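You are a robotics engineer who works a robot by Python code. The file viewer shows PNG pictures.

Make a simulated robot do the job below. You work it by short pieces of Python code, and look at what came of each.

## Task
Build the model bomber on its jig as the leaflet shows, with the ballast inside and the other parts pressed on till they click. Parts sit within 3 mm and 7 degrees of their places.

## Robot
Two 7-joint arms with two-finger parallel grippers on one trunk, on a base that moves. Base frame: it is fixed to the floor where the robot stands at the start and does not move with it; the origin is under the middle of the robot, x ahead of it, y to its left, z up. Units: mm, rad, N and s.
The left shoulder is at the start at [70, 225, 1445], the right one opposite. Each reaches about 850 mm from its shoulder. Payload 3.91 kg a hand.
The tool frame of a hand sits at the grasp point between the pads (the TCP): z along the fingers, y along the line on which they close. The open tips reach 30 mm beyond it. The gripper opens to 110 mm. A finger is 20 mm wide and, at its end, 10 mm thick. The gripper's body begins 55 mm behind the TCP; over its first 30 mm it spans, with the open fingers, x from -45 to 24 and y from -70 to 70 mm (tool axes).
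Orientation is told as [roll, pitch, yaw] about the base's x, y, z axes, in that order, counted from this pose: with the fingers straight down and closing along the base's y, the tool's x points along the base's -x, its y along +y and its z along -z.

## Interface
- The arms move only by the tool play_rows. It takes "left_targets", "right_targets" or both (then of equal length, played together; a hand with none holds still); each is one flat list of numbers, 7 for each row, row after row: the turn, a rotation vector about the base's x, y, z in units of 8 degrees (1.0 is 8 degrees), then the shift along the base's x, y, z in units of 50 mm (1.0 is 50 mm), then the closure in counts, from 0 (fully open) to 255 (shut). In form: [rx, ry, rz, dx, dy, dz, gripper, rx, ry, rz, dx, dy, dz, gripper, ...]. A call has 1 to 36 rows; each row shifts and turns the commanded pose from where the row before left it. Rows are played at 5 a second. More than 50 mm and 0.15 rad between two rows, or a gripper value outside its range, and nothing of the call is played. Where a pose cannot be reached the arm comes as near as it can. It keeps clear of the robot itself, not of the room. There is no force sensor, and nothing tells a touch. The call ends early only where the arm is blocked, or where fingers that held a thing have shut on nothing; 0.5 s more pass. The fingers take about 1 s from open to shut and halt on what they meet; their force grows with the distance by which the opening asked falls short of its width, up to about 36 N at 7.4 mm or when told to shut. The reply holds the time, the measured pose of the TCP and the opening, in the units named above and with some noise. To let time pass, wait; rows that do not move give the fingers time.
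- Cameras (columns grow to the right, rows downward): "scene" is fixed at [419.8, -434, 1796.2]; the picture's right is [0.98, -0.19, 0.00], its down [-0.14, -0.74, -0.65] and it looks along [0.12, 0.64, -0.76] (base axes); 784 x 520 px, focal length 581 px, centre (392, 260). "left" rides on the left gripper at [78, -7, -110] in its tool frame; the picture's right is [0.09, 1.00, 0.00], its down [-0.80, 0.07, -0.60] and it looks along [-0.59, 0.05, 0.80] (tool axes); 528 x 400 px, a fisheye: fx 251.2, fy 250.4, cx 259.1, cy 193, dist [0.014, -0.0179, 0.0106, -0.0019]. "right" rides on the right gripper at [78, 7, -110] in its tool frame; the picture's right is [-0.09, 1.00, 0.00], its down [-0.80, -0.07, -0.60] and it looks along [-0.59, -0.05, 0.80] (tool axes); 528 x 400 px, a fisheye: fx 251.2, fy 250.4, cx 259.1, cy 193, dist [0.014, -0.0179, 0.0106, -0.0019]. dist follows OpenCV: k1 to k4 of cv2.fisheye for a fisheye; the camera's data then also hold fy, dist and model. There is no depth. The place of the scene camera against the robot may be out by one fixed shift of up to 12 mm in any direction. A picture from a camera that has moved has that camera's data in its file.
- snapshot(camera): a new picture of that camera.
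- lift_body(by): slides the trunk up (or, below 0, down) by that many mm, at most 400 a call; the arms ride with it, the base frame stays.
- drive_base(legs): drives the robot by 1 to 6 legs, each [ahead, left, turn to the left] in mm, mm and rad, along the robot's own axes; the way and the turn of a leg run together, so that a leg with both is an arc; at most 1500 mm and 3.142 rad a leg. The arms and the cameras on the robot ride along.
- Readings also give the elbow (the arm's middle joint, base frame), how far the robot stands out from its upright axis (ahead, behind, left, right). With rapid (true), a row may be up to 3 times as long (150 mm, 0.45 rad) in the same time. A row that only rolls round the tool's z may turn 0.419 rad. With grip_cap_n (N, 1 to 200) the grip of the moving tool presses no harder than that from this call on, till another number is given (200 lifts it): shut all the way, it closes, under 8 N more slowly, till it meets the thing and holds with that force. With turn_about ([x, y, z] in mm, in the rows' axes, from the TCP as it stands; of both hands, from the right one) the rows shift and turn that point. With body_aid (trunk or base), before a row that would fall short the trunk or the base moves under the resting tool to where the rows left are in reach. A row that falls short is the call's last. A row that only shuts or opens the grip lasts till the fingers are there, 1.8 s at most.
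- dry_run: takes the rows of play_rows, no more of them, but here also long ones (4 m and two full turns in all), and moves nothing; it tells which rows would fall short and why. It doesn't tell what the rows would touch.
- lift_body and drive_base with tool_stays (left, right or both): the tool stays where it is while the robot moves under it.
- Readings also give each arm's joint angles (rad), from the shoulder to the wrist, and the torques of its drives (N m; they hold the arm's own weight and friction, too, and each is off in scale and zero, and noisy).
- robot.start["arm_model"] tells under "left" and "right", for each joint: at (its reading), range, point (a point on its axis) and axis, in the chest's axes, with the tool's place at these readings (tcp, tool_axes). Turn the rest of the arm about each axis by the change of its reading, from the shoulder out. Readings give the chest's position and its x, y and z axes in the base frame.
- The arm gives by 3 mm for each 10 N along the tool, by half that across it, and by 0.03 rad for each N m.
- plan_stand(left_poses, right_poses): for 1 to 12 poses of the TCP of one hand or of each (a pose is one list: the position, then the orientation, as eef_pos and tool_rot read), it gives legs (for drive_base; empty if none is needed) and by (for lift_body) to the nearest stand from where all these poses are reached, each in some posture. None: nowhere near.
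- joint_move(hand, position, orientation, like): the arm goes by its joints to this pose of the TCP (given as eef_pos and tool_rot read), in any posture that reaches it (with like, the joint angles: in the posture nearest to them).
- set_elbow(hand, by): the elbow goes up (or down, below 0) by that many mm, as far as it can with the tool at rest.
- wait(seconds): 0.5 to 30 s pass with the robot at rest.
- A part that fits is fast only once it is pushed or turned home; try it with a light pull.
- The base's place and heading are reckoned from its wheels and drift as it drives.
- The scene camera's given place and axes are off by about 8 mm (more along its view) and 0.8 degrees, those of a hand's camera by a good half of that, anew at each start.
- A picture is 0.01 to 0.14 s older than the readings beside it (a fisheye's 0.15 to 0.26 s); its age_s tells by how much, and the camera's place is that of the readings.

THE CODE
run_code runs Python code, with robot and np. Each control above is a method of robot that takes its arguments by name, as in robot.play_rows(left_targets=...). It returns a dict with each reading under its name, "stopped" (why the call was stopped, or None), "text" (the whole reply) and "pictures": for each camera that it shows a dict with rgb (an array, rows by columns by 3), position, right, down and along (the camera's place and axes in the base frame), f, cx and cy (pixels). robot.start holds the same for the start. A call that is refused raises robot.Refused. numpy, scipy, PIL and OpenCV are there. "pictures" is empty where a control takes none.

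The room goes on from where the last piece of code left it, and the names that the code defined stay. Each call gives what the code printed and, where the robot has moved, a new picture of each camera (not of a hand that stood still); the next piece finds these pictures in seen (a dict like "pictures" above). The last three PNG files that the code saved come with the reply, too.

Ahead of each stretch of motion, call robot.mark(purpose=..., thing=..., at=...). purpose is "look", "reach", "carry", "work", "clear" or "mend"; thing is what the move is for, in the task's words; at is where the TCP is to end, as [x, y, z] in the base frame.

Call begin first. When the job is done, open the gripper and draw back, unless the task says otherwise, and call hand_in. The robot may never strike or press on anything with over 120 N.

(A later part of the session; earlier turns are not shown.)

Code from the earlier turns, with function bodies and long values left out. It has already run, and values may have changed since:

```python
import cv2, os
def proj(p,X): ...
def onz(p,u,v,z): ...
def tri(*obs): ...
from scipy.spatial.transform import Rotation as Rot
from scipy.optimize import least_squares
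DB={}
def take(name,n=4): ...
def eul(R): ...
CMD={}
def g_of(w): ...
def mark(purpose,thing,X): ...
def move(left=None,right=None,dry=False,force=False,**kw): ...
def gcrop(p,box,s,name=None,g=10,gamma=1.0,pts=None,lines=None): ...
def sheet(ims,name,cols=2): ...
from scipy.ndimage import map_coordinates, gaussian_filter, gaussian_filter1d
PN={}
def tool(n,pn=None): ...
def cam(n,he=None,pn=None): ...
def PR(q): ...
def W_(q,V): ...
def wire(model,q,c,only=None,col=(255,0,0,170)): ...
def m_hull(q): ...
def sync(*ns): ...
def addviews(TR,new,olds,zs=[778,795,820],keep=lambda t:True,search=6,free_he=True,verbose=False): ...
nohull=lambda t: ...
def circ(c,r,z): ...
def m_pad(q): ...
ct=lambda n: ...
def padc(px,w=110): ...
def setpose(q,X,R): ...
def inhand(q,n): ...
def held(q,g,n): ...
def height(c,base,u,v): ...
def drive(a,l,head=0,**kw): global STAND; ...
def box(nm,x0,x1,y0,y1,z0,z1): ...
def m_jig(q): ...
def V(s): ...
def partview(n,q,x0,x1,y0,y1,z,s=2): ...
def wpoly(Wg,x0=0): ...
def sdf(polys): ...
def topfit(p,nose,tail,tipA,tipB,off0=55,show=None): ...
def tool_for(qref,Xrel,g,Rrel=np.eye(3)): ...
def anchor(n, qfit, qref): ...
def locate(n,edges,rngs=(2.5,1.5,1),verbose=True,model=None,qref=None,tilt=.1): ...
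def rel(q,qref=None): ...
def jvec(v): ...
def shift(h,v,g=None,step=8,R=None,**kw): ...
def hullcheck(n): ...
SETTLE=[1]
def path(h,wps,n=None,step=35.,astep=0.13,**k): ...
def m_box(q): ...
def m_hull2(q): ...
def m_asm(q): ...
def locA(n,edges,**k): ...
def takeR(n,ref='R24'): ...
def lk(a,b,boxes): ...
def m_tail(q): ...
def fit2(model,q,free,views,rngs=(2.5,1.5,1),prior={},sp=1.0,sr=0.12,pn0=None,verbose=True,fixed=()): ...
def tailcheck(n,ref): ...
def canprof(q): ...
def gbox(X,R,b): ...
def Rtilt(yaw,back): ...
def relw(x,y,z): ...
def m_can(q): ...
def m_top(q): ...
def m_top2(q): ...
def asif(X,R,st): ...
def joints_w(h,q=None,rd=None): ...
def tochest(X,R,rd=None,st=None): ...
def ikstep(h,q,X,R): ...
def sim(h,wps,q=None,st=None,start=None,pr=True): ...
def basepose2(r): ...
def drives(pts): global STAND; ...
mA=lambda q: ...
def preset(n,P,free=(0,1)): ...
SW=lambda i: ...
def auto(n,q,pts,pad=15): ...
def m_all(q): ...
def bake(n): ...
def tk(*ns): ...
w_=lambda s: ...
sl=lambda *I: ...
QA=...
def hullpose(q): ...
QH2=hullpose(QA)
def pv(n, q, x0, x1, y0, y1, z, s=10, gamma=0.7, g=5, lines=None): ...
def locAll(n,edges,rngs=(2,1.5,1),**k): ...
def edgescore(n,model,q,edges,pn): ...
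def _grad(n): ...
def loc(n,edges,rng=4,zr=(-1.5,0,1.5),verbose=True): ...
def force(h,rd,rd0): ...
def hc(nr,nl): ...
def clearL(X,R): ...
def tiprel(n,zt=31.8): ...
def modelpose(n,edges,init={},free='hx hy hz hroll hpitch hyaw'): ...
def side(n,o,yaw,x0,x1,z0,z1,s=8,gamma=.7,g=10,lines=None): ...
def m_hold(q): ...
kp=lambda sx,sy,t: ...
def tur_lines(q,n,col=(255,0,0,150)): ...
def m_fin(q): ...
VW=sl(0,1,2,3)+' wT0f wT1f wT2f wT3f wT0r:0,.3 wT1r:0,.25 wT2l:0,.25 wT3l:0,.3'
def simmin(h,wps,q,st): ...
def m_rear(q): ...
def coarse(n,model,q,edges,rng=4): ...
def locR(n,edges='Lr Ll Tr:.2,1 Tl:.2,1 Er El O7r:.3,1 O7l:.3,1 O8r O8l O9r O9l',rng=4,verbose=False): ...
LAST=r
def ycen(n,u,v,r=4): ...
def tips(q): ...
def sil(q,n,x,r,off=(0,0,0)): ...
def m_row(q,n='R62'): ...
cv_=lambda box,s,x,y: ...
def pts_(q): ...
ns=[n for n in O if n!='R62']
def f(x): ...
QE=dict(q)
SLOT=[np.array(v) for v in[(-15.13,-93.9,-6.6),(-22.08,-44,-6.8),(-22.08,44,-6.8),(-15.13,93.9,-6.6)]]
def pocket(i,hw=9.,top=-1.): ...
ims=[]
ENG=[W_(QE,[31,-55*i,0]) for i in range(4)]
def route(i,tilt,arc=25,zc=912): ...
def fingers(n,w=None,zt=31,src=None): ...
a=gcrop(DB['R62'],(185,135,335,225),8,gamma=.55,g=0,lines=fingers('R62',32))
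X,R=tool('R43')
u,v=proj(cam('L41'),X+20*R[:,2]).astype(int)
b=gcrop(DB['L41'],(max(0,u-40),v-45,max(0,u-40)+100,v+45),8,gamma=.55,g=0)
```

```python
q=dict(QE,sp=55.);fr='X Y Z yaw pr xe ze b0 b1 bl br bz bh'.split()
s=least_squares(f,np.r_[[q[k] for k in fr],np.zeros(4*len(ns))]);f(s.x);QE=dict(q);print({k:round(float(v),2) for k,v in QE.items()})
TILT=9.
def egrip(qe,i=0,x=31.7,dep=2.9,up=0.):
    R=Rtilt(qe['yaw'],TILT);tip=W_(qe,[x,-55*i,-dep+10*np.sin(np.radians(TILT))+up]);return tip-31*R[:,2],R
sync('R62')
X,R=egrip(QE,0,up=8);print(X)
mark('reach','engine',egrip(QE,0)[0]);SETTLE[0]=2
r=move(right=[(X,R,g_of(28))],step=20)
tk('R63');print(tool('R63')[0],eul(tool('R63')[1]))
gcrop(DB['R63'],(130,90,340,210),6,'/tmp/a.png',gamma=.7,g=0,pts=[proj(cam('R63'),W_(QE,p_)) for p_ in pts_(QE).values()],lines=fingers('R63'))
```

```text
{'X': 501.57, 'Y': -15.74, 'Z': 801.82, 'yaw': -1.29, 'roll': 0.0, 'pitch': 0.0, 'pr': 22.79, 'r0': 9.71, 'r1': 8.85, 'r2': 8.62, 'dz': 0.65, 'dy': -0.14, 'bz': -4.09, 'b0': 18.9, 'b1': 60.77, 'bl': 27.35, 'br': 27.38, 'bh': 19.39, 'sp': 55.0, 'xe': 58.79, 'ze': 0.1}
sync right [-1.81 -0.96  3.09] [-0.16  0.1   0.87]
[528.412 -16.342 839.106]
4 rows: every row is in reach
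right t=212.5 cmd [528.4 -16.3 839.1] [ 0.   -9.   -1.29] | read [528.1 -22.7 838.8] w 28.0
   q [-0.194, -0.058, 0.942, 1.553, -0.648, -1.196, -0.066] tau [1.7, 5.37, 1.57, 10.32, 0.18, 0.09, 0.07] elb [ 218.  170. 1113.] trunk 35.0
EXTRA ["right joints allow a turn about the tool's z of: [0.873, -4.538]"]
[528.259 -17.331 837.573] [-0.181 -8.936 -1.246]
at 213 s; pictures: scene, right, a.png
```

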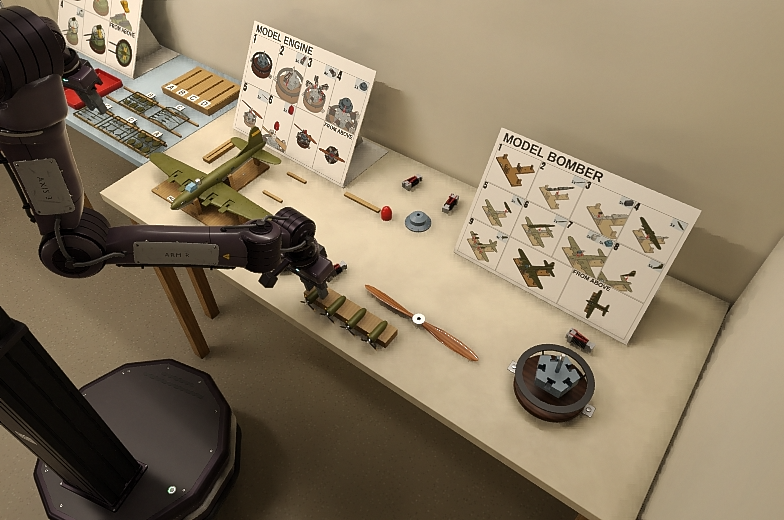

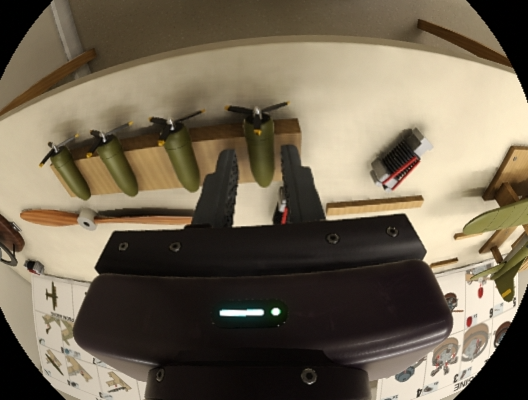

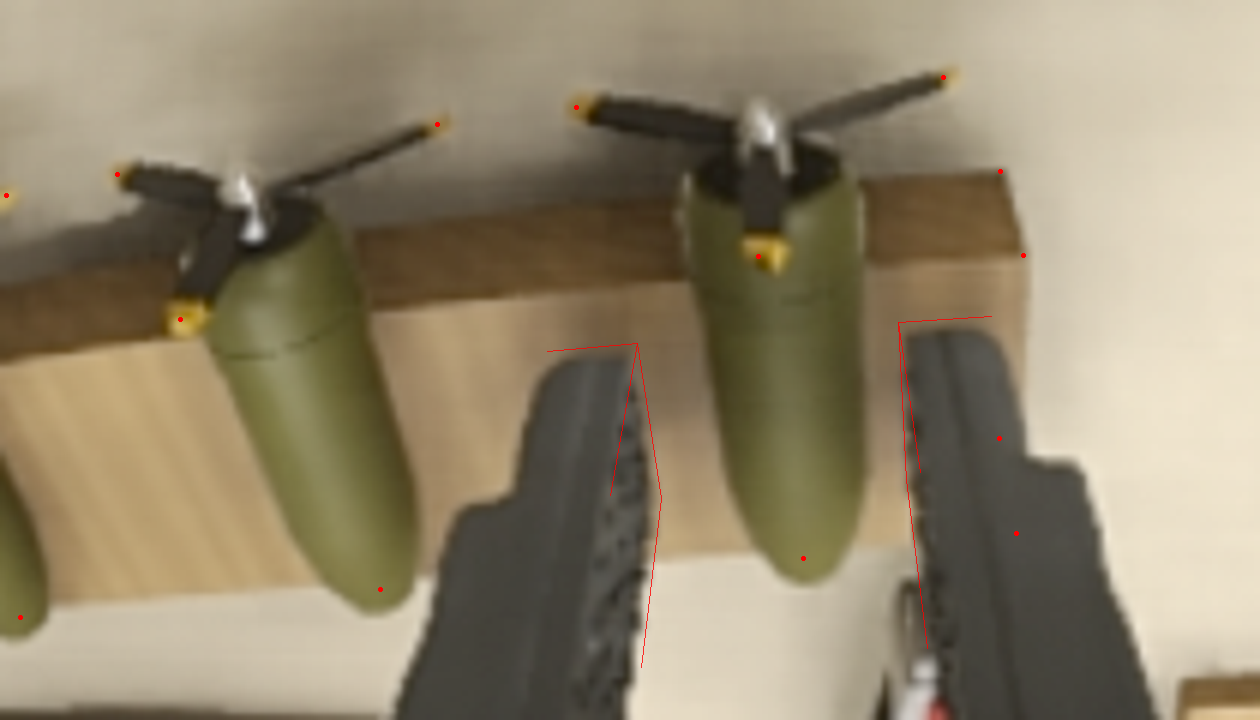

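```python
def locE(n,I,skip=(),blk='F0 F1 F2 F3',sr=.1):
    PN[n]=np.zeros(6);sc=np.array([1,1,1,.005,.005,.005]);P=pts_(QE)
    for it in range(2):
        c=cam(n);ob={}
        for i in I:
            for k in range(3):
                key='t%d_%d'%(i,k);uv=proj(c,W_(QE,P[key]));d=W_(QE,P[key])-c['position']
                if key in skip or (k==1 and d[1]/d[2]>.55): continue
                ob[key]=np.array(ycen(n,*uv,r=5))
        def f(x):
            c=cam(n,None,x*sc);r=np.concatenate([proj(c,W_(QE,P[k]))-uv for k,uv in ob.items()])/.35
            return np.r_[np.sign(r)*np.sqrt(2*(np.sqrt(1+r*r)-1)),x[:3]/1.2,x[3:]*.005/np.radians(sr)]
        s=least_squares(f,PN[n]/sc);PN[n]=s.x*sc
    c=cam(n);print(n,'pn',PN[n][:3].round(2),np.degrees(PN[n][3:]).round(2),{k:(proj(c,W_(QE,P[k]))-uv).round(1).tolist() for k,uv in ob.items()})
    X,R=tool(n);Xe,Re=PR(QE)
    print('front corner rel',(Re.T@(X+R@[10,0,31]-Xe)+[0,55*min(I),0]).round(2),eul(Re.T@R).round(2))
locE('R63',range(4));locE('R62',range(4));PN['R62']=np.zeros(6)
print(egrip(QE,0)[0]-tool('R63')[0])
```

```text
R63 pn [ 0.18 -0.77 -0.42] [ 0.08 -0.02 -0.08] {'t0_0': [-0.5, 0.9], 't0_1': [0.4, 0.4], 't0_2': [-0.2, -0.0], 't1_0': [-0.2, -0.2], 't1_2': [0.5, -0.1], 't2_0': [-0.6, -1.1], 't2_2': [0.7, -0.3], 't3_0': [-0.4, 0.4], 't3_2': [0.5, -0.1]}
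front corner rel [21.86 -1.81  3.15] [-0.1  -8.95 -0.05]
R62 pn [-0.02 -0.17 -0.11] [ 0.04 -0.03 -0.02] {'t0_0': [-0.6, -0.1], 't0_1': [0.5, 0.1], 't0_2': [-0.1, 0.0], 't1_0': [-0.4, -0.1], 't1_1': [0.5, 0.3], 't1_2': [0.2, 0.1], 't2_0': [-0.4, -0.0], 't2_2': [0.4, -0.1], 't3_0': [-0.3, -0.0], 't3_2': [0.3, 0.0]}
front corner rel [12.64  1.96 51.17] [-0.12  0.07  1.21]
[-0.028  1.761 -6.048]
at 213 s; pictures: none, as the robot has not moved
```

```python
r=shift('right',[0,1.7,-5.7],step=6)
tk('R64');locE('R64',range(4));print(force('right',r,DB['R63']['read']))
gcrop(DB['R64'],(130,90,340,210),6,'/tmp/a.png',gamma=.7,g=0,pts=[proj(cam('R64'),W_(QE,p_)) for p_ in pts_(QE).values()],lines=fingers('R64'))
```

```text
1 rows: every row is in reach
right t=213.2 cmd [528.4 -14.6 833.4] [ 0.   -9.   -1.29] | read [528.  -20.1 835. ] w 28.0
   q [-0.202, -0.054, 0.927, 1.543, -0.632, -1.182, -0.066] tau [1.79, 5.25, 2.23, 10.53, 0.13, 0.12, -0.01] elb [ 218.  171. 1114.] trunk 35.0
EXTRA ["right joints allow a turn about the tool's z of: [0.873, -4.538]"]
R64 pn [1.49 0.19 0.54] [ 0.02 -0.02 -0.05] {'t0_0': [-0.0, 0.6], 't0_1': [0.1, 0.9], 't0_2': [-0.3, -0.1], 't1_0': [-0.1, -0.4], 't1_2': [0.3, -0.0], 't2_0': [-0.5, -0.5], 't2_2': [0.6, -0.1], 't3_0': [-0.7, 0.7], 't3_2': [0.6, -0.0]}
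front corner rel [22.73  1.37 -0.78] [-0.07 -8.91 -0.02]
[-0.5 -0.1  0.9]
at 213 s; pictures: scene, right, a.png
```

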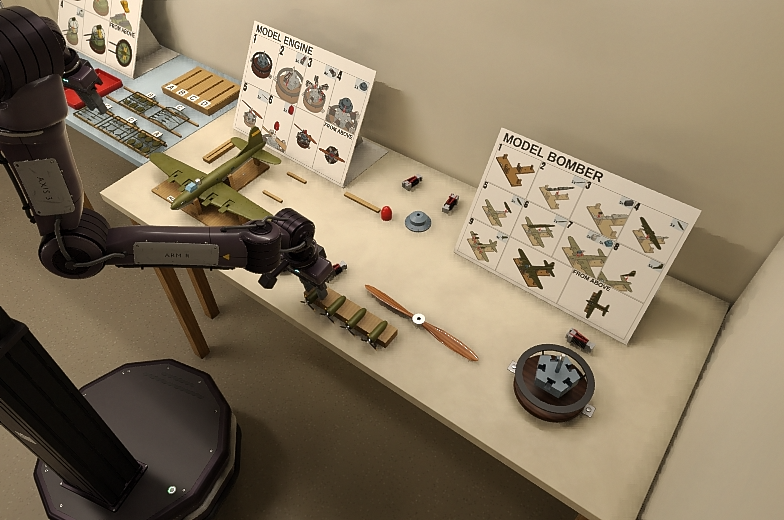

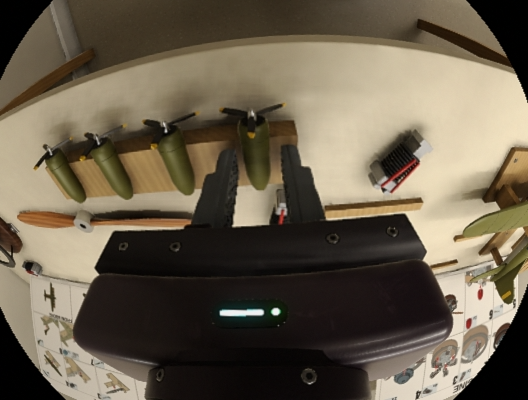

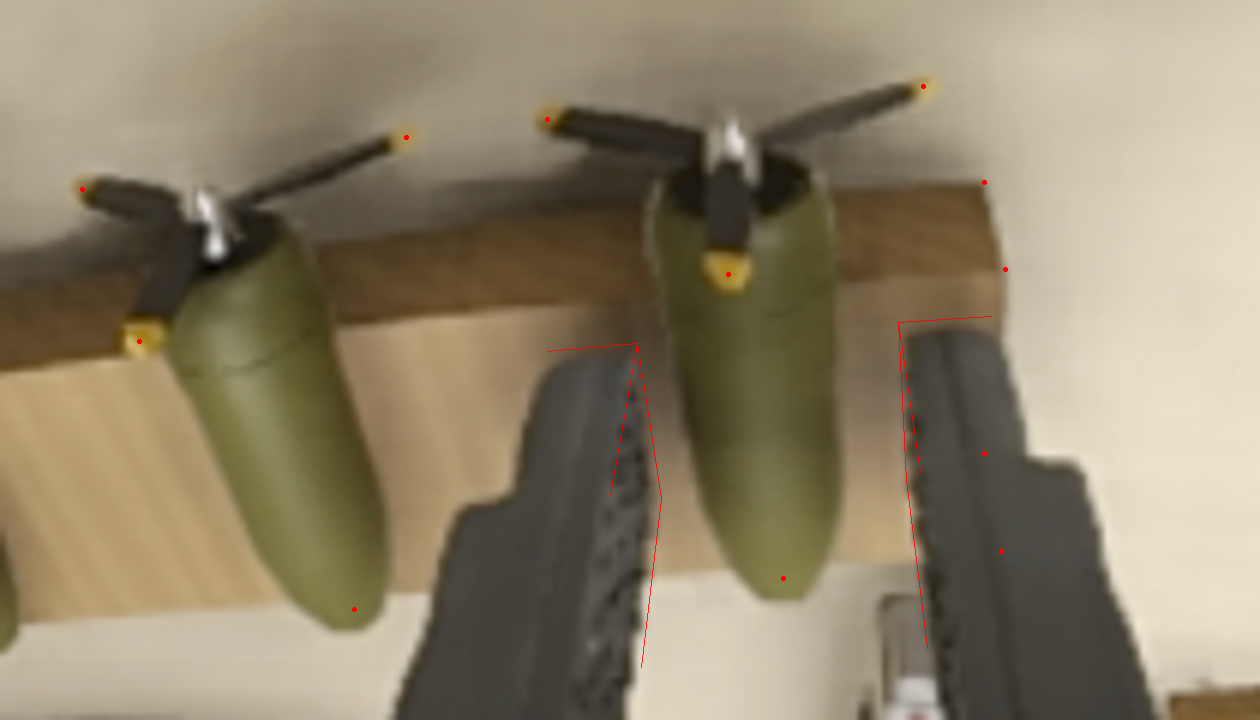

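```python
r=shift('right',[-0.3,-0.9,-2.2],step=6)
tk('R65');locE('R65',range(4));print(force('right',r,DB['R63']['read']))
```

```text
1 rows: every row is in reach
right t=213.9 cmd [528.1 -15.5 831.2] [ 0.   -9.   -1.29] | read [527.3 -20.6 832.8] w 28.0
   q [-0.202, -0.047, 0.923, 1.532, -0.627, -1.173, -0.07] tau [1.85, 5.37, 2.26, 9.68, 0.14, 0.05, 0.07] elb [ 217.  172. 1112.] trunk 35.0
EXTRA ["right joints allow a turn about the tool's z of: [1.047, -4.538]"]
R65 pn [ 0.7   1.07 -0.14] [ 0.07 -0.01 -0.07] {'t0_0': [-0.1, 1.3], 't0_1': [0.2, 0.5], 't0_2': [-0.2, -0.1], 't1_0': [-0.3, -0.1], 't1_2': [0.7, -0.1], 't2_0': [-0.2, -0.3], 't2_2': [1.0, -0.4], 't3_0': [-0.4, 0.4], 't3_2': [0.7, -0.1]}
front corner rel [21.96  0.31 -3.47] [-0.12 -8.94  0.04]
[ 1.  -1.4 -2.7]
at 214 s; pictures: scene
```

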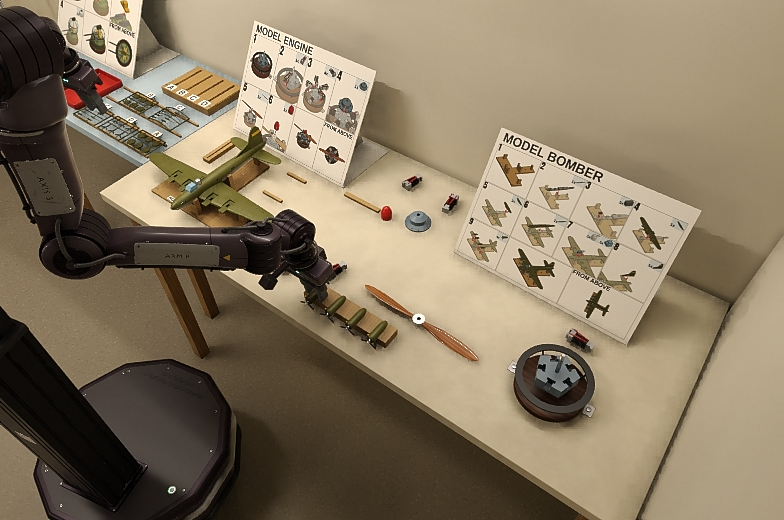

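```python
def grip(h,g):
    global LAST
    r=robot.play_rows(**{h+'_targets':[0,0,0,0,0,0,float(g)]});CMD[h][2]=g;LAST=r;print('w',r[h+'_gripper_width'],r['stopped']);return r
r=grip('right',255)
tk('R66');locE('R66',range(4));print(force('right',r,DB['R63']['read']))
gcrop(DB['R66'],(130,90,340,210),6,'/tmp/a.png',gamma=.7,g=0,pts=[proj(cam('R66'),W_(QE,p_)) for p_ in pts_(QE).values()],lines=fingers('R66'))
```

```text
w 16.3 None
R66 pn [ 1.09 -1.12 -0.93] [ 0.06 -0.02 -0.03] {'t0_0': [-1.6, 0.3], 't0_1': [0.2, 0.1], 't0_2': [-0.3, -0.0], 't1_0': [-0.0, 0.0], 't1_2': [0.9, -0.1], 't2_0': [-0.5, -0.7], 't2_2': [1.0, -0.2], 't3_0': [-0.4, 0.6], 't3_2': [0.8, -0.0]}
front corner rel [22.43  0.18 -3.48] [-0.07 -8.81 -0.08]
[ 1.6 -1.4 -2.9]
at 215 s; pictures: scene, right, a.png
```

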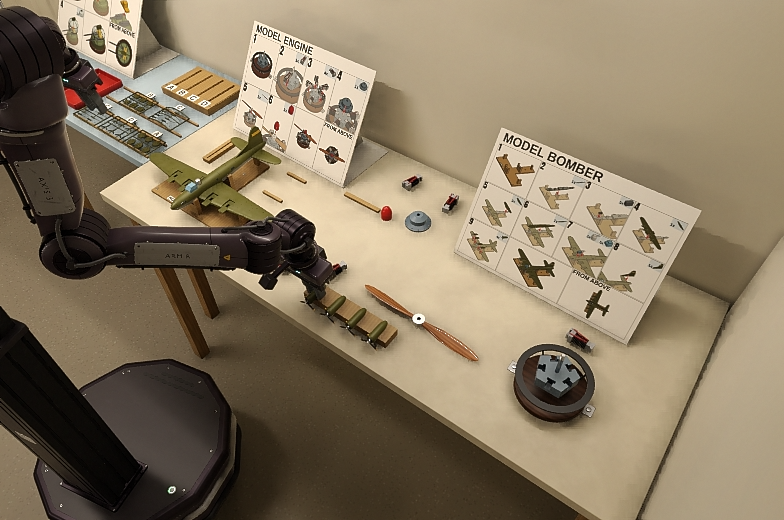

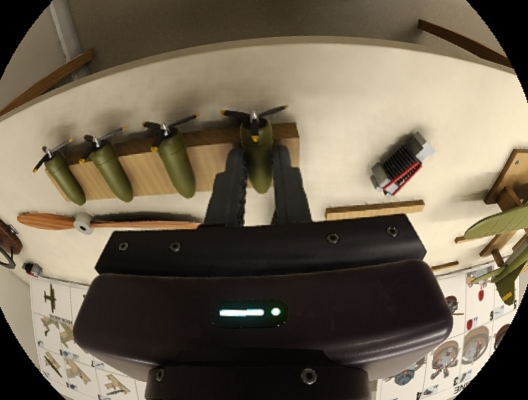

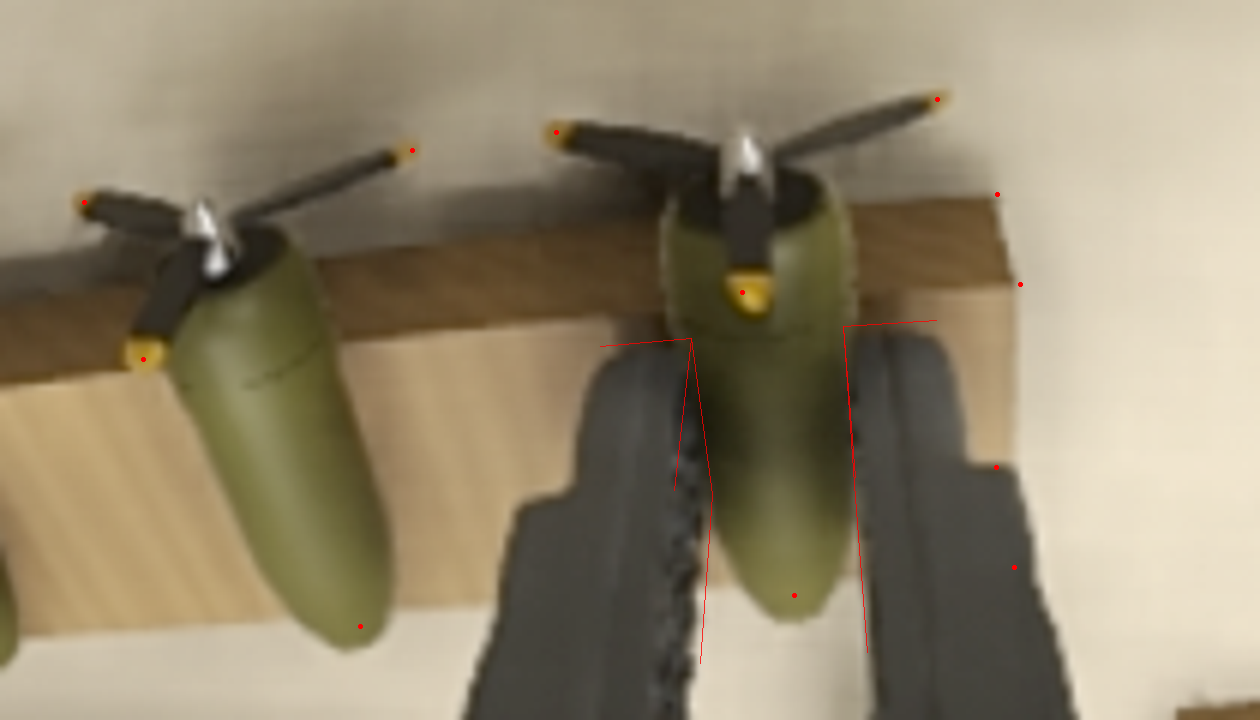

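```python
gE=inhand(QE,'R66')
mark('carry','engine',tool_for(QH2,SLOT[3]+[-43.3,0,4.1],gE)[0])
X,R=CMD['right'][:2]
r=move(right=[(X+[0,0,14],R,None),(X+[6,32,44],R,None)],step=14)
tk('R67');locE('R67',range(1,4))
BE={'spin':(248,108,262,124),'top':(248,133,262,144),'tail':(252,182,272,197)}
lk('R66','R67',BE)
a=pv('R67',QE,10,70,-20,30,QE['bz'],s=14)
b=gcrop(DB['R67'],(170,70,320,210),5,gamma=.7,g=0)
sheet([a,b],'/tmp/a.png')
```

```text
in hand: origin [31.63 -0.22 24.12] rpy [0.09 8.81 0.09]
6 rows: every row is in reach
right t=216.9 cmd [534.1  16.5 875.2] [ 0.   -9.   -1.29] | read [533.5  12.7 874.2] w 16.3
   q [-0.192, -0.15, 0.925, 1.726, -0.679, -1.311, -0.019] tau [2.64, 4.05, 1.38, 10.19, 0.08, -0.03, -0.01] elb [ 214.  201. 1112.] trunk 35.0
EXTRA ["right joints allow a turn about the tool's z of: [0.349, -4.712]"]
R67 pn [0.78 1.   0.5 ] [ 0.04 -0.01  0.01] {'t1_0': [-0.8, 0.2], 't1_2': [0.4, -0.0], 't2_0': [-0.5, 0.0], 't2_2': [0.5, -0.1], 't3_0': [-0.0, 0.0], 't3_2': [0.4, 0.0]}
front corner rel [27.35 88.3  40.74] [-0.12 -8.93  0.01]
spin [-0.06  0.02] | top [0.01 0.01] | tail [ 1.06 -1.29] |
at 217 s; pictures: scene, right, a.png
```

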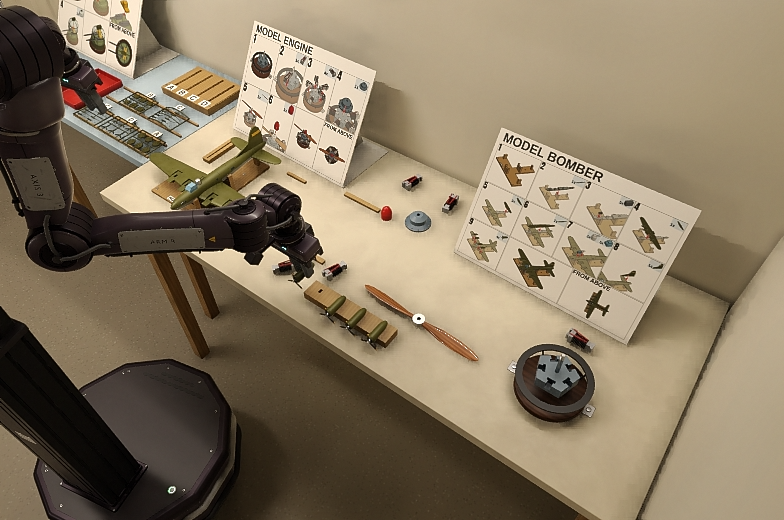

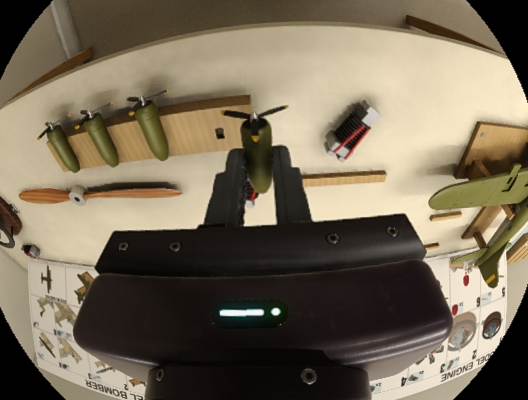

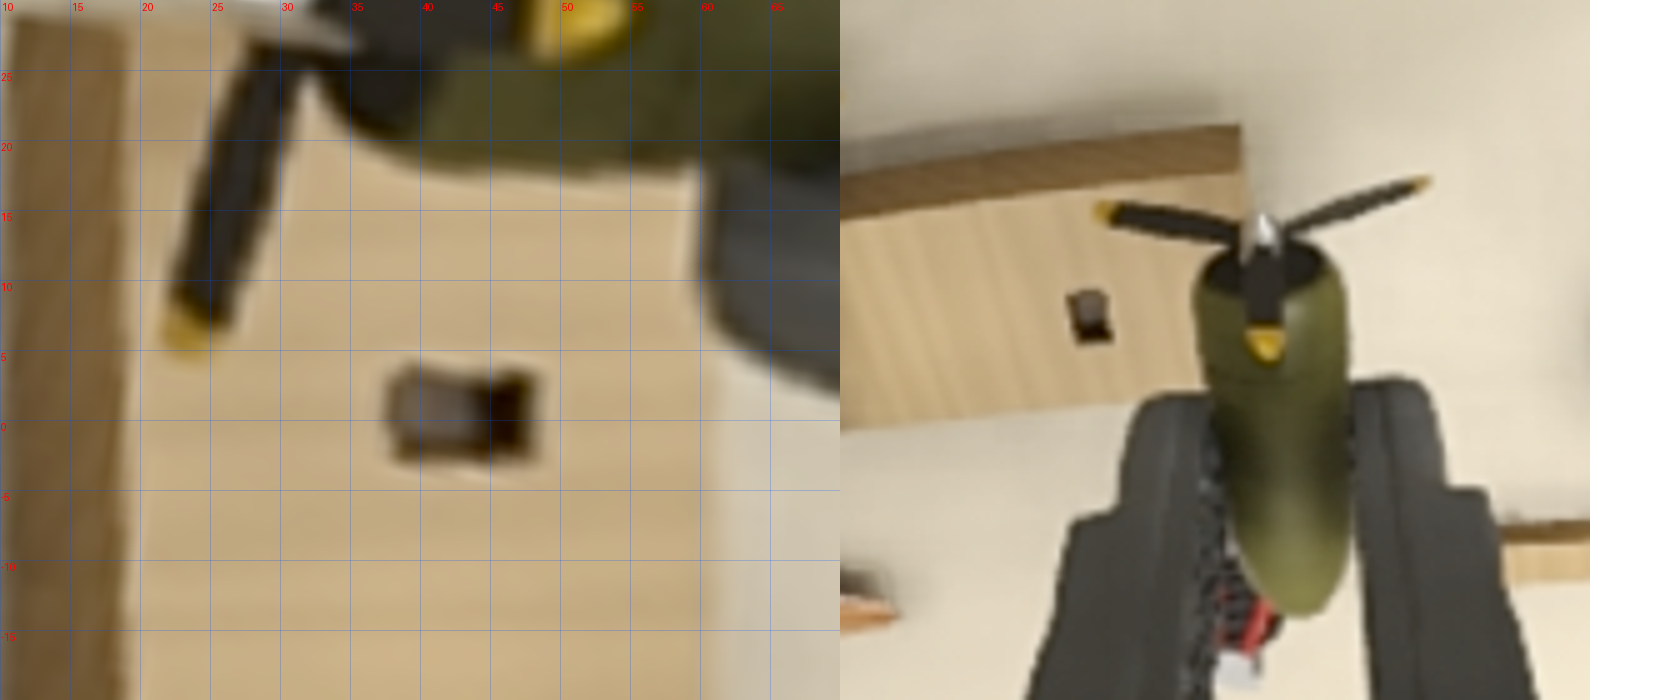

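```python
PEG=np.array([42.9,0.1,-4.1])
def etarget(i,up,g,d=(0,0)): return tool_for(QH2,SLOT[i]-PEG+[d[0],d[1],up],g)
Xt,Rt=etarget(3,12,gE);print(Xt,eul(Rt))
for arc in (590,610,630):
    wps=[(np.array([arc-15,90,892.]),R),(np.array([arc,250,908.]),Rt),(np.array([598,410,914.]),Rt),(Xt+[2,-25,34],Rt),(Xt,Rt)]
    print(arc);sim('right',wps);simmin('right',wps,LAST['right_joint angles'],None)
```

```text
[589.591 504.153 873.024] [ 0.28  -8.676 -1.833]
590
[575.  90. 892.] [-0.23 -0.11  0.6   1.79 -0.49 -1.37  0.13] err 0.000 elbow(rel) [  14. -204. -295.] j5(rel) [ 247. -367. -324.]
[590. 250. 908.] [-0.24  0.07 -0.01  1.83 -0.19 -1.44  0.48] err 0.000 elbow(rel) [  14. -246. -295.] j5(rel) [ 299. -240. -311.]
[598. 410. 914.] [ 0.05  0.09 -0.5   1.6  -0.   -1.49  0.76] err 0.000 elbow(rel) [  99. -242. -298.] j5(rel) [ 350. -106. -308.]
[592. 479. 907.] [ 0.18  0.   -0.66  1.43  0.06 -1.47  0.86] err 0.000 elbow(rel) [ 135. -214. -292.] j5(rel) [ 363.  -43. -312.]
[590. 504. 873.] [ 0.23 -0.06 -0.7   1.25  0.08 -1.37  0.89] err 0.000 elbow(rel) [ 149. -195. -287.] j5(rel) [ 368.  -19. -338.]
  end [ 0.23 -0.06 -0.7   1.25  0.08 -1.37  0.89] min q2 -0.15 q6 -1.49 max|q5| 0.67 minq4 1.25
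610
[595.  90. 892.] [-0.18 -0.07  0.58  1.74 -0.47 -1.38  0.14] err 0.000 elbow(rel) [  29. -214. -298.] j5(rel) [ 266. -372. -325.]
[610. 250. 908.] [-0.18  0.06  0.01  1.77 -0.2  -1.44  0.47] err 0.000 elbow(rel) [  33. -244. -298.] j5(rel) [ 318. -243. -312.]
[598. 410. 914.] [ 0.05  0.09 -0.5   1.6  -0.   -1.49  0.76] err 0.000 elbow(rel) [  99. -242. -298.] j5(rel) [ 350. -106. -308.]
[592. 479. 907.] [ 0.18  0.   -0.66  1.43  0.06 -1.47  0.86] err 0.000 elbow(rel) [ 135. -214. -292.] j5(rel) [ 363.  -42. -312.]
[590. 504. 873.] [ 0.23 -0.06 -0.7   1.25  0.08 -1.37  0.89] err 0.000 elbow(rel) [ 149. -195. -287.] j5(rel) [ 368.  -19. -338.]
  end [ 0.23 -0.06 -0.7   1.25  0.08 -1.37  0.88] min q2 -0.15 q6 -1.49 max|q5| 0.66 minq4 1.25
630
[615.  90. 892.] [-0.13 -0.04  0.56  1.68 -0.46 -1.38  0.15] err 0.000 elbow(rel) [  45. -225. -300.] j5(rel) [ 286. -376. -325.]
[630. 250. 908.] [-0.11  0.06  0.02  1.71 -0.2  -1.45  0.45] err 0.000 elbow(rel) [  52. -243. -300.] j5(rel) [ 338. -247. -312.]
[598. 410. 914.] [ 0.05  0.09 -0.5   1.6   0.01 -1.49  0.76] err 0.000 elbow(rel) [  99. -242. -298.] j5(rel) [ 350. -105. -308.]
[592. 479. 907.] [ 0.18  0.   -0.66  1.43  0.06 -1.47  0.85] err 0.000 elbow(rel) [ 135. -214. -292.] j5(rel) [ 363.  -42. -313.]
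[590. 504. 873.] [ 0.23 -0.06 -0.7   1.25  0.08 -1.37  0.88] err 0.000 elbow(rel) [ 149. -195. -287.] j5(rel) [ 367.  -18. -338.]
  end [ 0.23 -0.06 -0.7   1.25  0.08 -1.37  0.88] min q2 -0.15 q6 -1.49 max|q5| 0.66 minq4 1.25
at 217 s; pictures: none, as the robot has not moved
```

```python
sync('R67')
wps=[(np.array([585,90,892.]),R,None),(np.array([600,250,909.]),Rt,None),(np.array([596,410,914.]),Rt,None),(Xt+[1,-22,34],Rt,None),(Xt+[0,0,2],Rt,None)]
SETTLE[0]=3
r=move(right=wps,step=35)
tk('R68');lk('R67','R68',BE);print(tool('R68')[0],eul(tool('R68')[1]));take('L74',6);DB['L74']['tool']=DB['L73']['tool'];PN['L74']=PN['L73'].copy()
a=gcrop(DB['R68'],(40,60,400,220),4,gamma=.7,g=0,lines=wire(m_all,QA,cam('R68'),only=VW.split()));b=gcrop(DB['L74'],(0,0,160,100),9,gamma=.7,g=0);sheet([a,b],'/tmp/a.png',cols=1)
```

```text
sync right [ 0.6   0.43 -0.46] [-0.12  0.07 -0.01]
16 rows: every row is in reach
right t=221.6 cmd [589.6 504.2 875. ] [ 0.28 -8.68 -1.83] | read [586.9 498.2 875.8] w 16.3
   q [0.195, -0.033, -0.709, 1.302, 0.115, -1.377, 0.843] tau [6.87, -5.42, 2.05, 10.46, 0.22, -0.06, -0.02] elb [ 330.  223. 1120.] trunk 35.0
EXTRA ["right joints allow a turn about the tool's z of: [0.873, -6.283]"]
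spin [0.01 0.03] | top [-0.14 -0.02] | tail [0.07 0.11] | 
[592.805 503.35  875.841] [ 0.185 -8.699 -1.906]
at 222 s; pictures: scene, right, a.png
```

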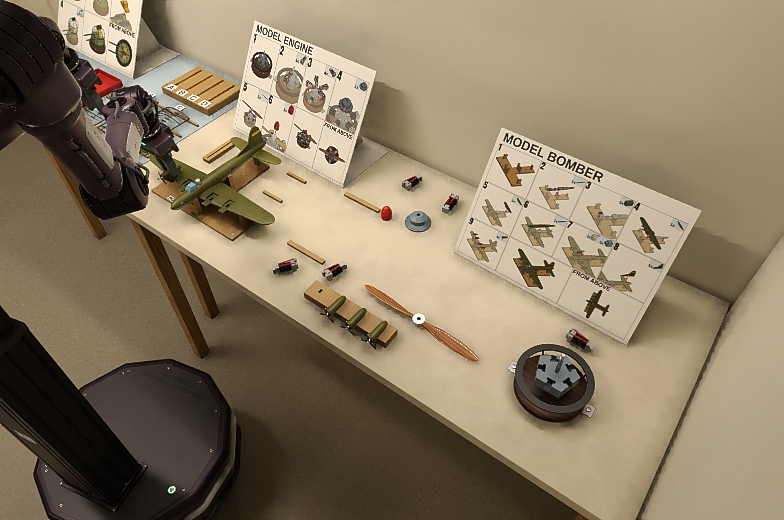

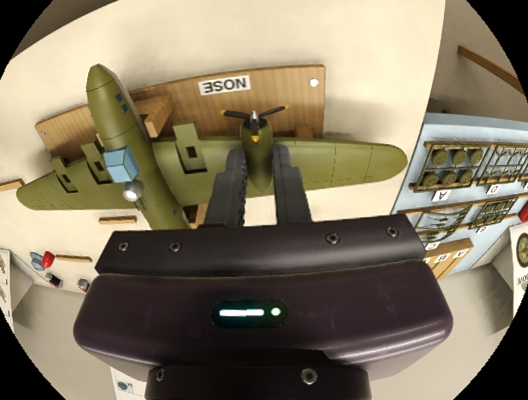

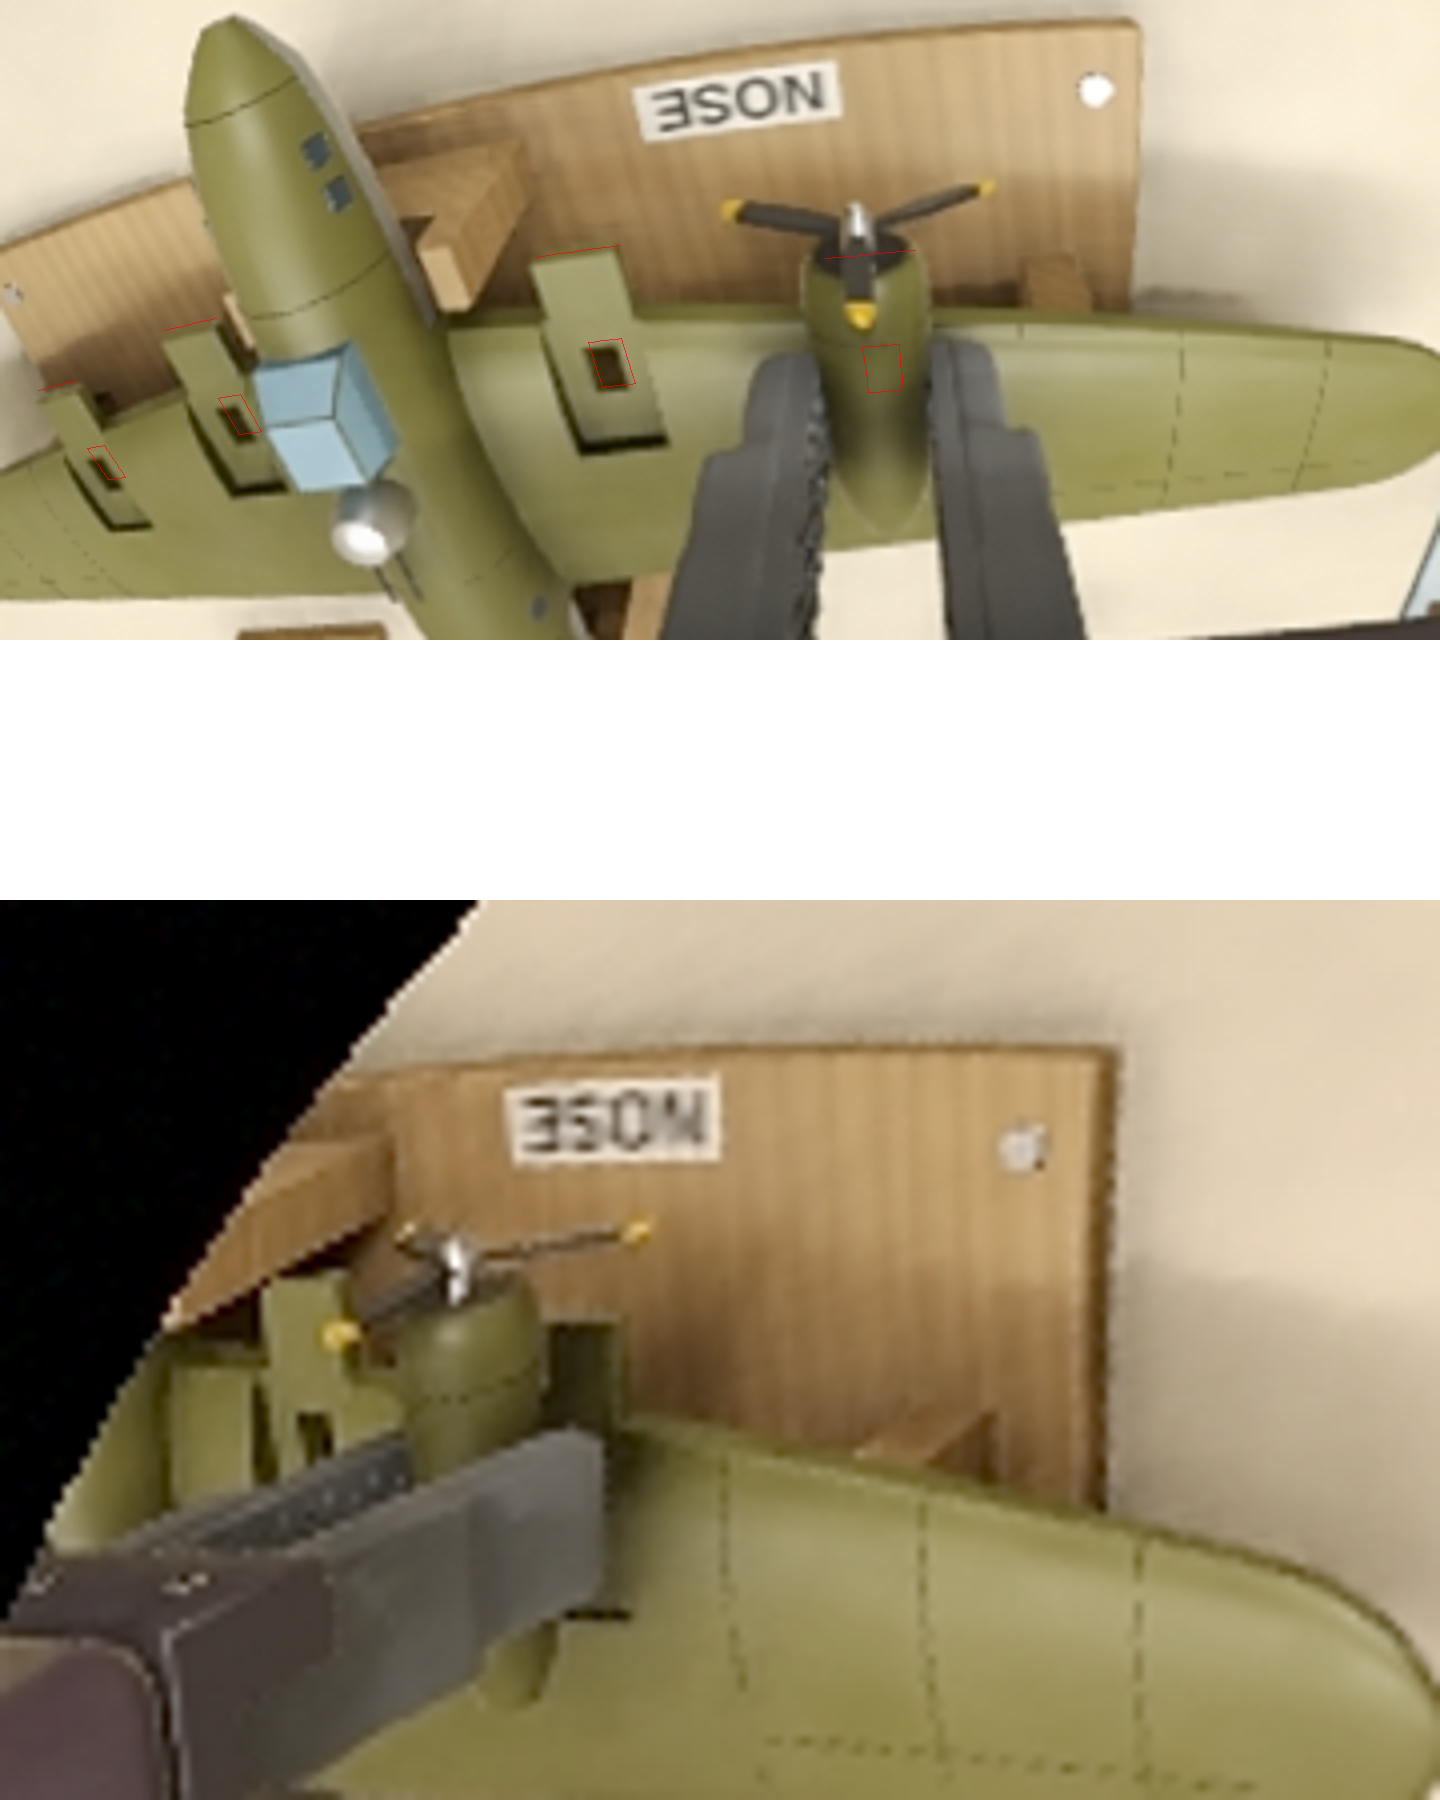

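```python
def erel(n,i,g):
    q=held(QE,g,n);Xr,Rr=PR(QH2);v=Rr.T@(W_(q,PEG)-Xr)-SLOT[i];print(n,'peg rel slot',v.round(2),rel(q,QH2)[1]);return v
E012=sl(0,1,2)+' wT0f wT1f wT2f wT0r:0,.3 wT1r:0,.25 wT2r:0,.25'
loc('R68',E012,rng=4);v=erel('R68',3,gE)
loc('L74','wE2f wT2f wT3f:.5,1 A1f:.62,1 A1l:0,.4',rng=3)
def ltips(nl,q,ks=(0,2)):
    c=cam(nl);Xr,Rr=PR(QH2);out=[]
    for k in ks:
        P=W_(q,tips(QE)[k]);uv=proj(c,P);ob=ycen(nl,*uv,r=4);d=Rr.T@(onz(c,*ob,P[2])-P);out.append(d);print(' tip',k,uv.round(1),np.round(ob,1),d.round(2),'ray',((P-c['position'])/(c['position'][2]-P[2])).round(2))
ltips('L74',held(QE,gE,'R68'));PN['L74']=PN['L73'].copy();ltips('L74',held(QE,gE,'R68'))
lk('L73','L74',{'nose':(55,17,82,32),'line':(98,64,132,96),'tip':(145,75,165,108)})
a=gcrop(DB['R68'],(40,100,240,210),7,gamma=.7,g=0,lines=wire(m_all,QA,cam('R68'),only=VW.split()));b=gcrop(DB['L74'],(15,25,115,95),14,gamma=.7,g=0,lines=wire(m_all,QA,cam('L74'),only=VW.split()),pts=proj(cam('L74'),W_(held(QE,gE,'R68'),tips(QE))));sheet([a,b],'/tmp/a.png',cols=1)
```

```text
hx=-60.16(1.00)
  rms 0.17 off: []
   R68 [ 0.26  0.81 -1.14] [ 0.21  0.06 -0.68]
R68 peg rel slot [ 3.44 -0.02 13.67] [ 0.12  0.04 -0.77]
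hx=-60.16(1.00)
  rms 0.27 off: []
   L74 [0.96 0.6  0.89] [-0.02  0.06 -0.31]
 tip 0 [37.6 47.8] [37.1 47.8] [-0.   -0.69  0.  ] ray [ 0.35 -1.06 -1.  ]
 tip 2 [71.7 36.2] [70.8 35.6] [-0.77 -1.33  0.01] ray [ 0.31 -0.82 -1.  ]
 tip 0 [38.  49.4] [37.1 47.8] [-1.81 -0.99  0.  ] ray [ 0.36 -1.06 -1.  ]
 tip 2 [72.3 37.7] [70.8 35.6] [-2.48 -1.95  0.01] ray [ 0.31 -0.81 -1.  ]
nose [-0.88 -1.17] | line [-0.75 -1.16] | tip [-0.73 -1.21] |
at 222 s; pictures: a.png
```

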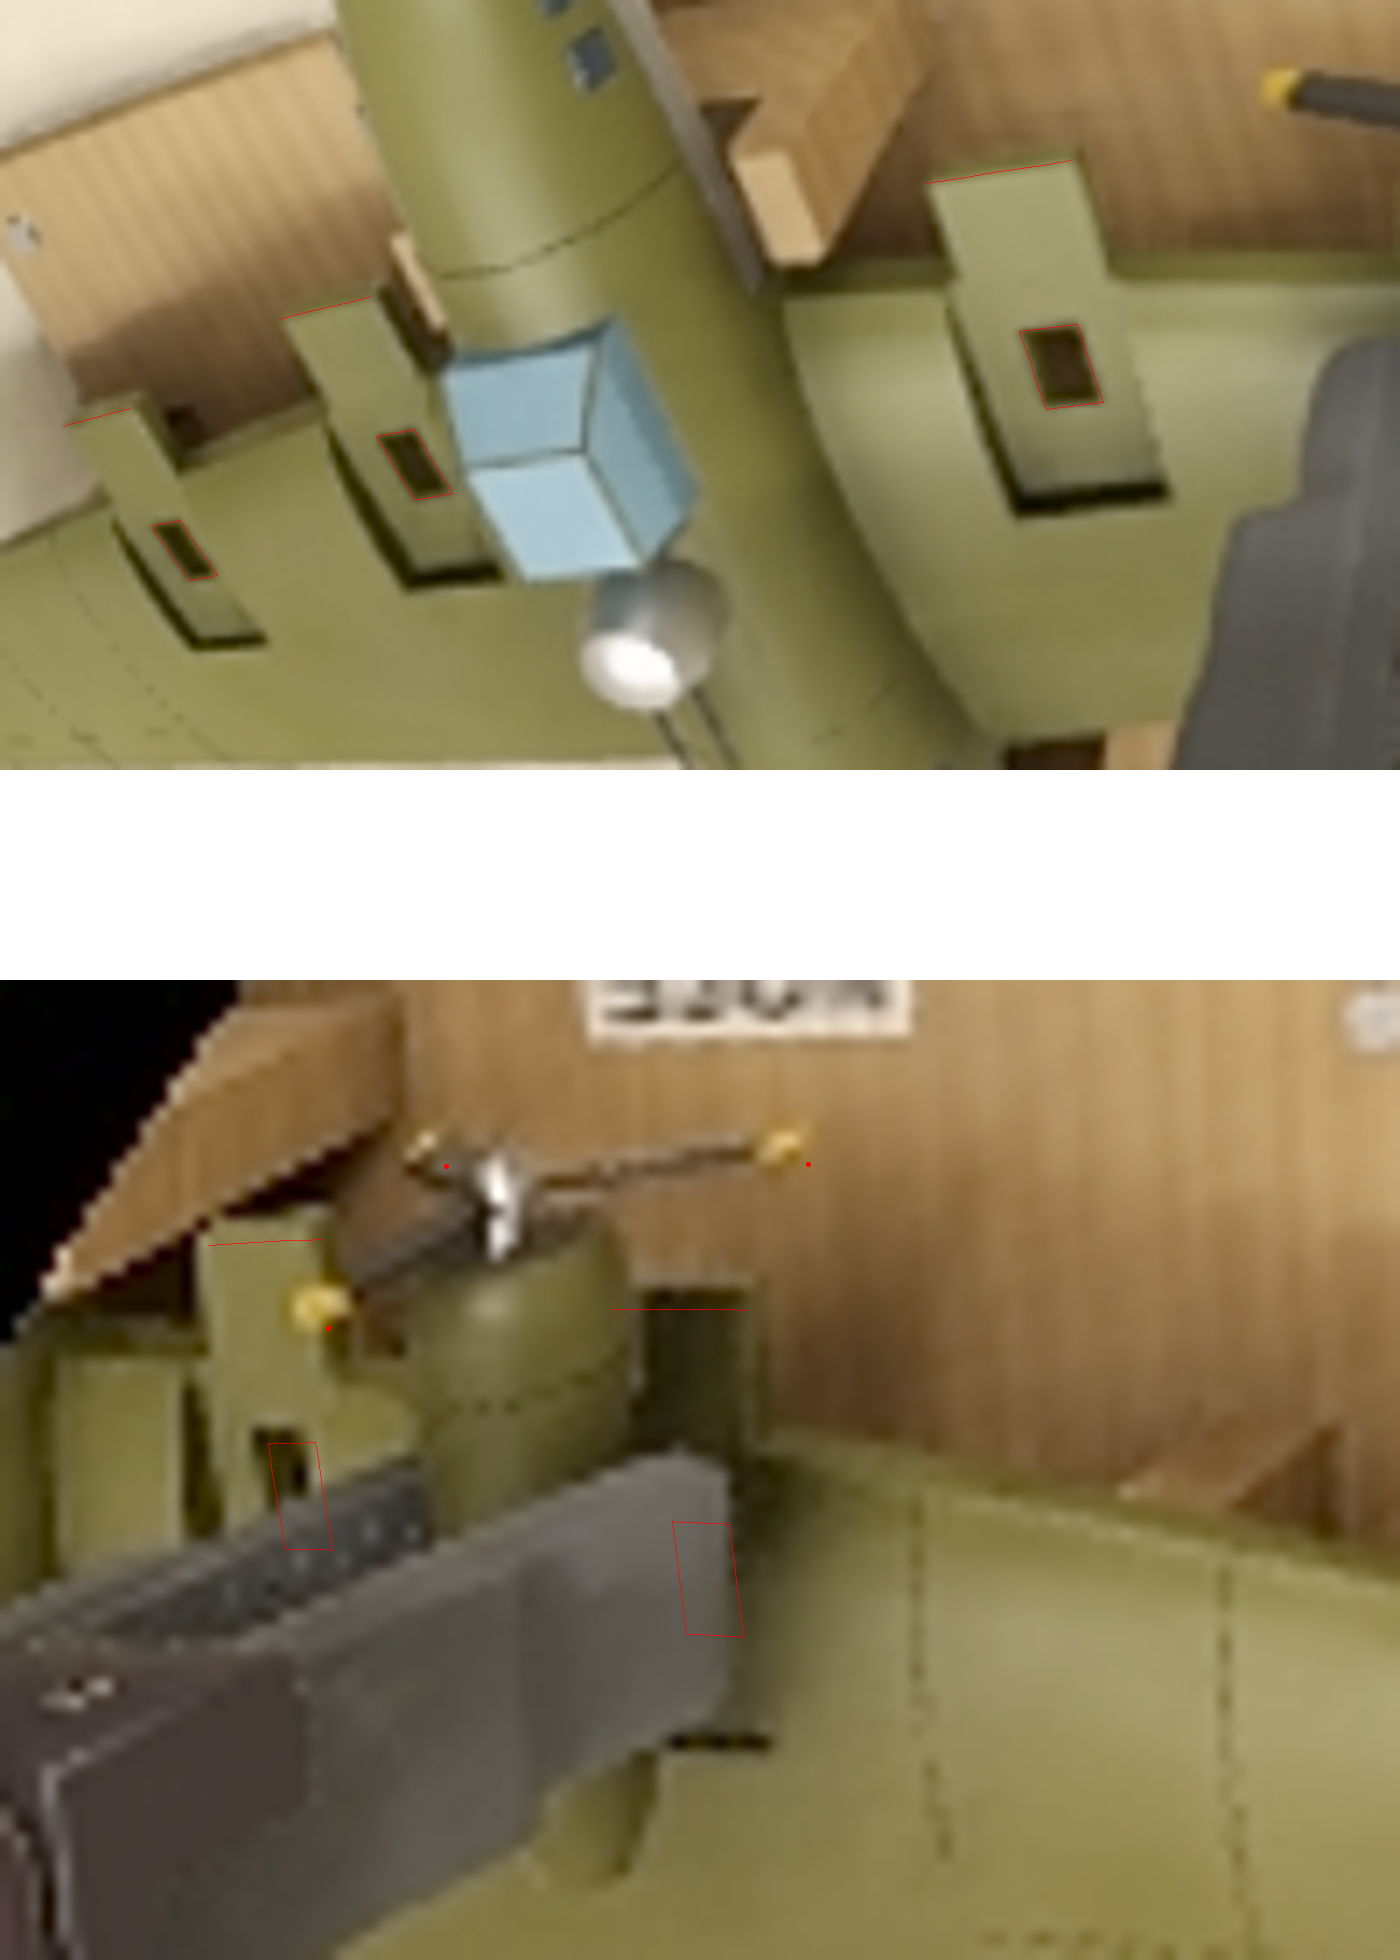

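```python
def lkv(a,b,boxes):
    A=cv2.cvtColor(DB[a]['rgb'],cv2.COLOR_RGB2GRAY).astype(np.float32);Bq=cv2.cvtColor(DB[b]['rgb'],cv2.COLOR_RGB2GRAY).astype(np.float32)
    hp=lambda I:cv2.GaussianBlur(np.log(I+8),(0,0),.8)-cv2.GaussianBlur(np.log(I+8),(0,0),3);A,Bq=hp(A).astype(float),hp(Bq).astype(float);o={}
    for nm,(u0,v0,u1,v1) in boxes.items():
        vv,uu=np.mgrid[v0:v1,u0:u1];s=least_squares(lambda x:(map_coordinates(Bq,[vv+x[1],uu+x[0]],order=3)*x[2]-A[v0:v1,u0:u1]).ravel(),[0.01,0.01,1.]);o[nm]=s.x[:2]
    return o
BL={'nose':(55,17,82,32),'line':(98,64,132,96),'tip':(145,75,165,108)}
def takeL(n):
    take(n,6);DB[n]['tool']=DB['L73']['tool'];PN[n]=PN['L73'].copy();o=lkv('L73',n,BL);DB[n]['duv']=(o['line']+o['tip'])/2;print(n,{k:v.round(2).tolist() for k,v in o.items()})
DB['L74']['duv']=np.array([-.77,-1.18])
def both(nr,nl,i,g,ks=(0,2)):
    q=held(QE,g,nr);cl=cam(nl);cr=cam(nr);Xr,Rr=PR(QH2);D=[]
    for k in ks:
        P=W_(q,tips(QE)[k]);ob=np.array(ycen(nl,*(proj(cl,P)+DB[nl]['duv']),r=4))-DB[nl]['duv'];X,e=tri((cl,*ob),(cr,*proj(cr,P)));D.append(Rr.T@(X-P));print('  tip',k,D[-1].round(2),e,end='')
    print();v=erel(nr,i,g)+np.mean(D,0);print('  joint',v.round(2));return v
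v=both('R68','L74',3,gE)
def ecorr(n,v,want,g,step=6,rot=True):
    X,R=tool(n);Rt=etarget(0,0,g)[1];dy=Rot.from_matrix(Rt@R.T).as_rotvec()[2] if rot else 0;dR=Rot.from_rotvec([0,0,dy]).as_matrix()
    pg=W_(held(QE,g,n),PEG)-X;d=PR(QH2)[1]@(np.array(want)-v)-(dR@pg-pg)
    return move(right=[(CMD['right'][0]+d,dR@CMD['right'][1],None)],step=step)
SETTLE[0]=2
r=ecorr('R68',v,[0,0,7.5],gE)
tk('R69');takeL('L75');loc('R69',E012,rng=3);v=both('R69','L75',3,gE);print(force('right',r,DB['R68']['read']))
```

```text
tip 0 [-0.41  0.07  0.27] [0.2, 0.2]  tip 2 [-1.15 -0.05  1.37] [0.4, 0.4]
R68 peg rel slot [ 3.44 -0.02 13.67] [ 0.12  0.04 -0.77]
  joint [ 2.67 -0.01 14.49]
3 rows: every row is in reach
right t=222.6 cmd [586.9 504.1 868. ] [ 0.28 -8.68 -1.06] | read [583.9 499.4 869.1] w 16.3
   q [0.195, -0.037, -0.712, 1.278, 0.113, -1.358, 0.84] tau [7.57, -6.22, 1.84, 9.97, 0.21, 0.06, 0.03] elb [ 332.  221. 1118.] trunk 35.0
EXTRA ["right joints allow a turn about the tool's z of: [0.873, -6.283]"]
L75 {'nose': [-0.93, -1.18], 'line': [-0.82, -1.25], 'tip': [-0.87, -1.27]}
hx=-60.16(1.00)
  rms 0.20 off: []
   R69 [0.44 0.59 0.54] [ 0.17  0.05 -0.67]
  tip 0 [-0.32  0.06  0.17] [0.2, 0.2]  tip 2 [-0.75 -0.05  1.  ] [0.2, 0.2]
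R69 peg rel slot [ 0.82 -0.08  7.65] [ 0.07  0.13 -0.26]
  joint [ 0.28 -0.07  8.24]
[ 2.   2.7 -2.6]
at 223 s; pictures: scene, right
```

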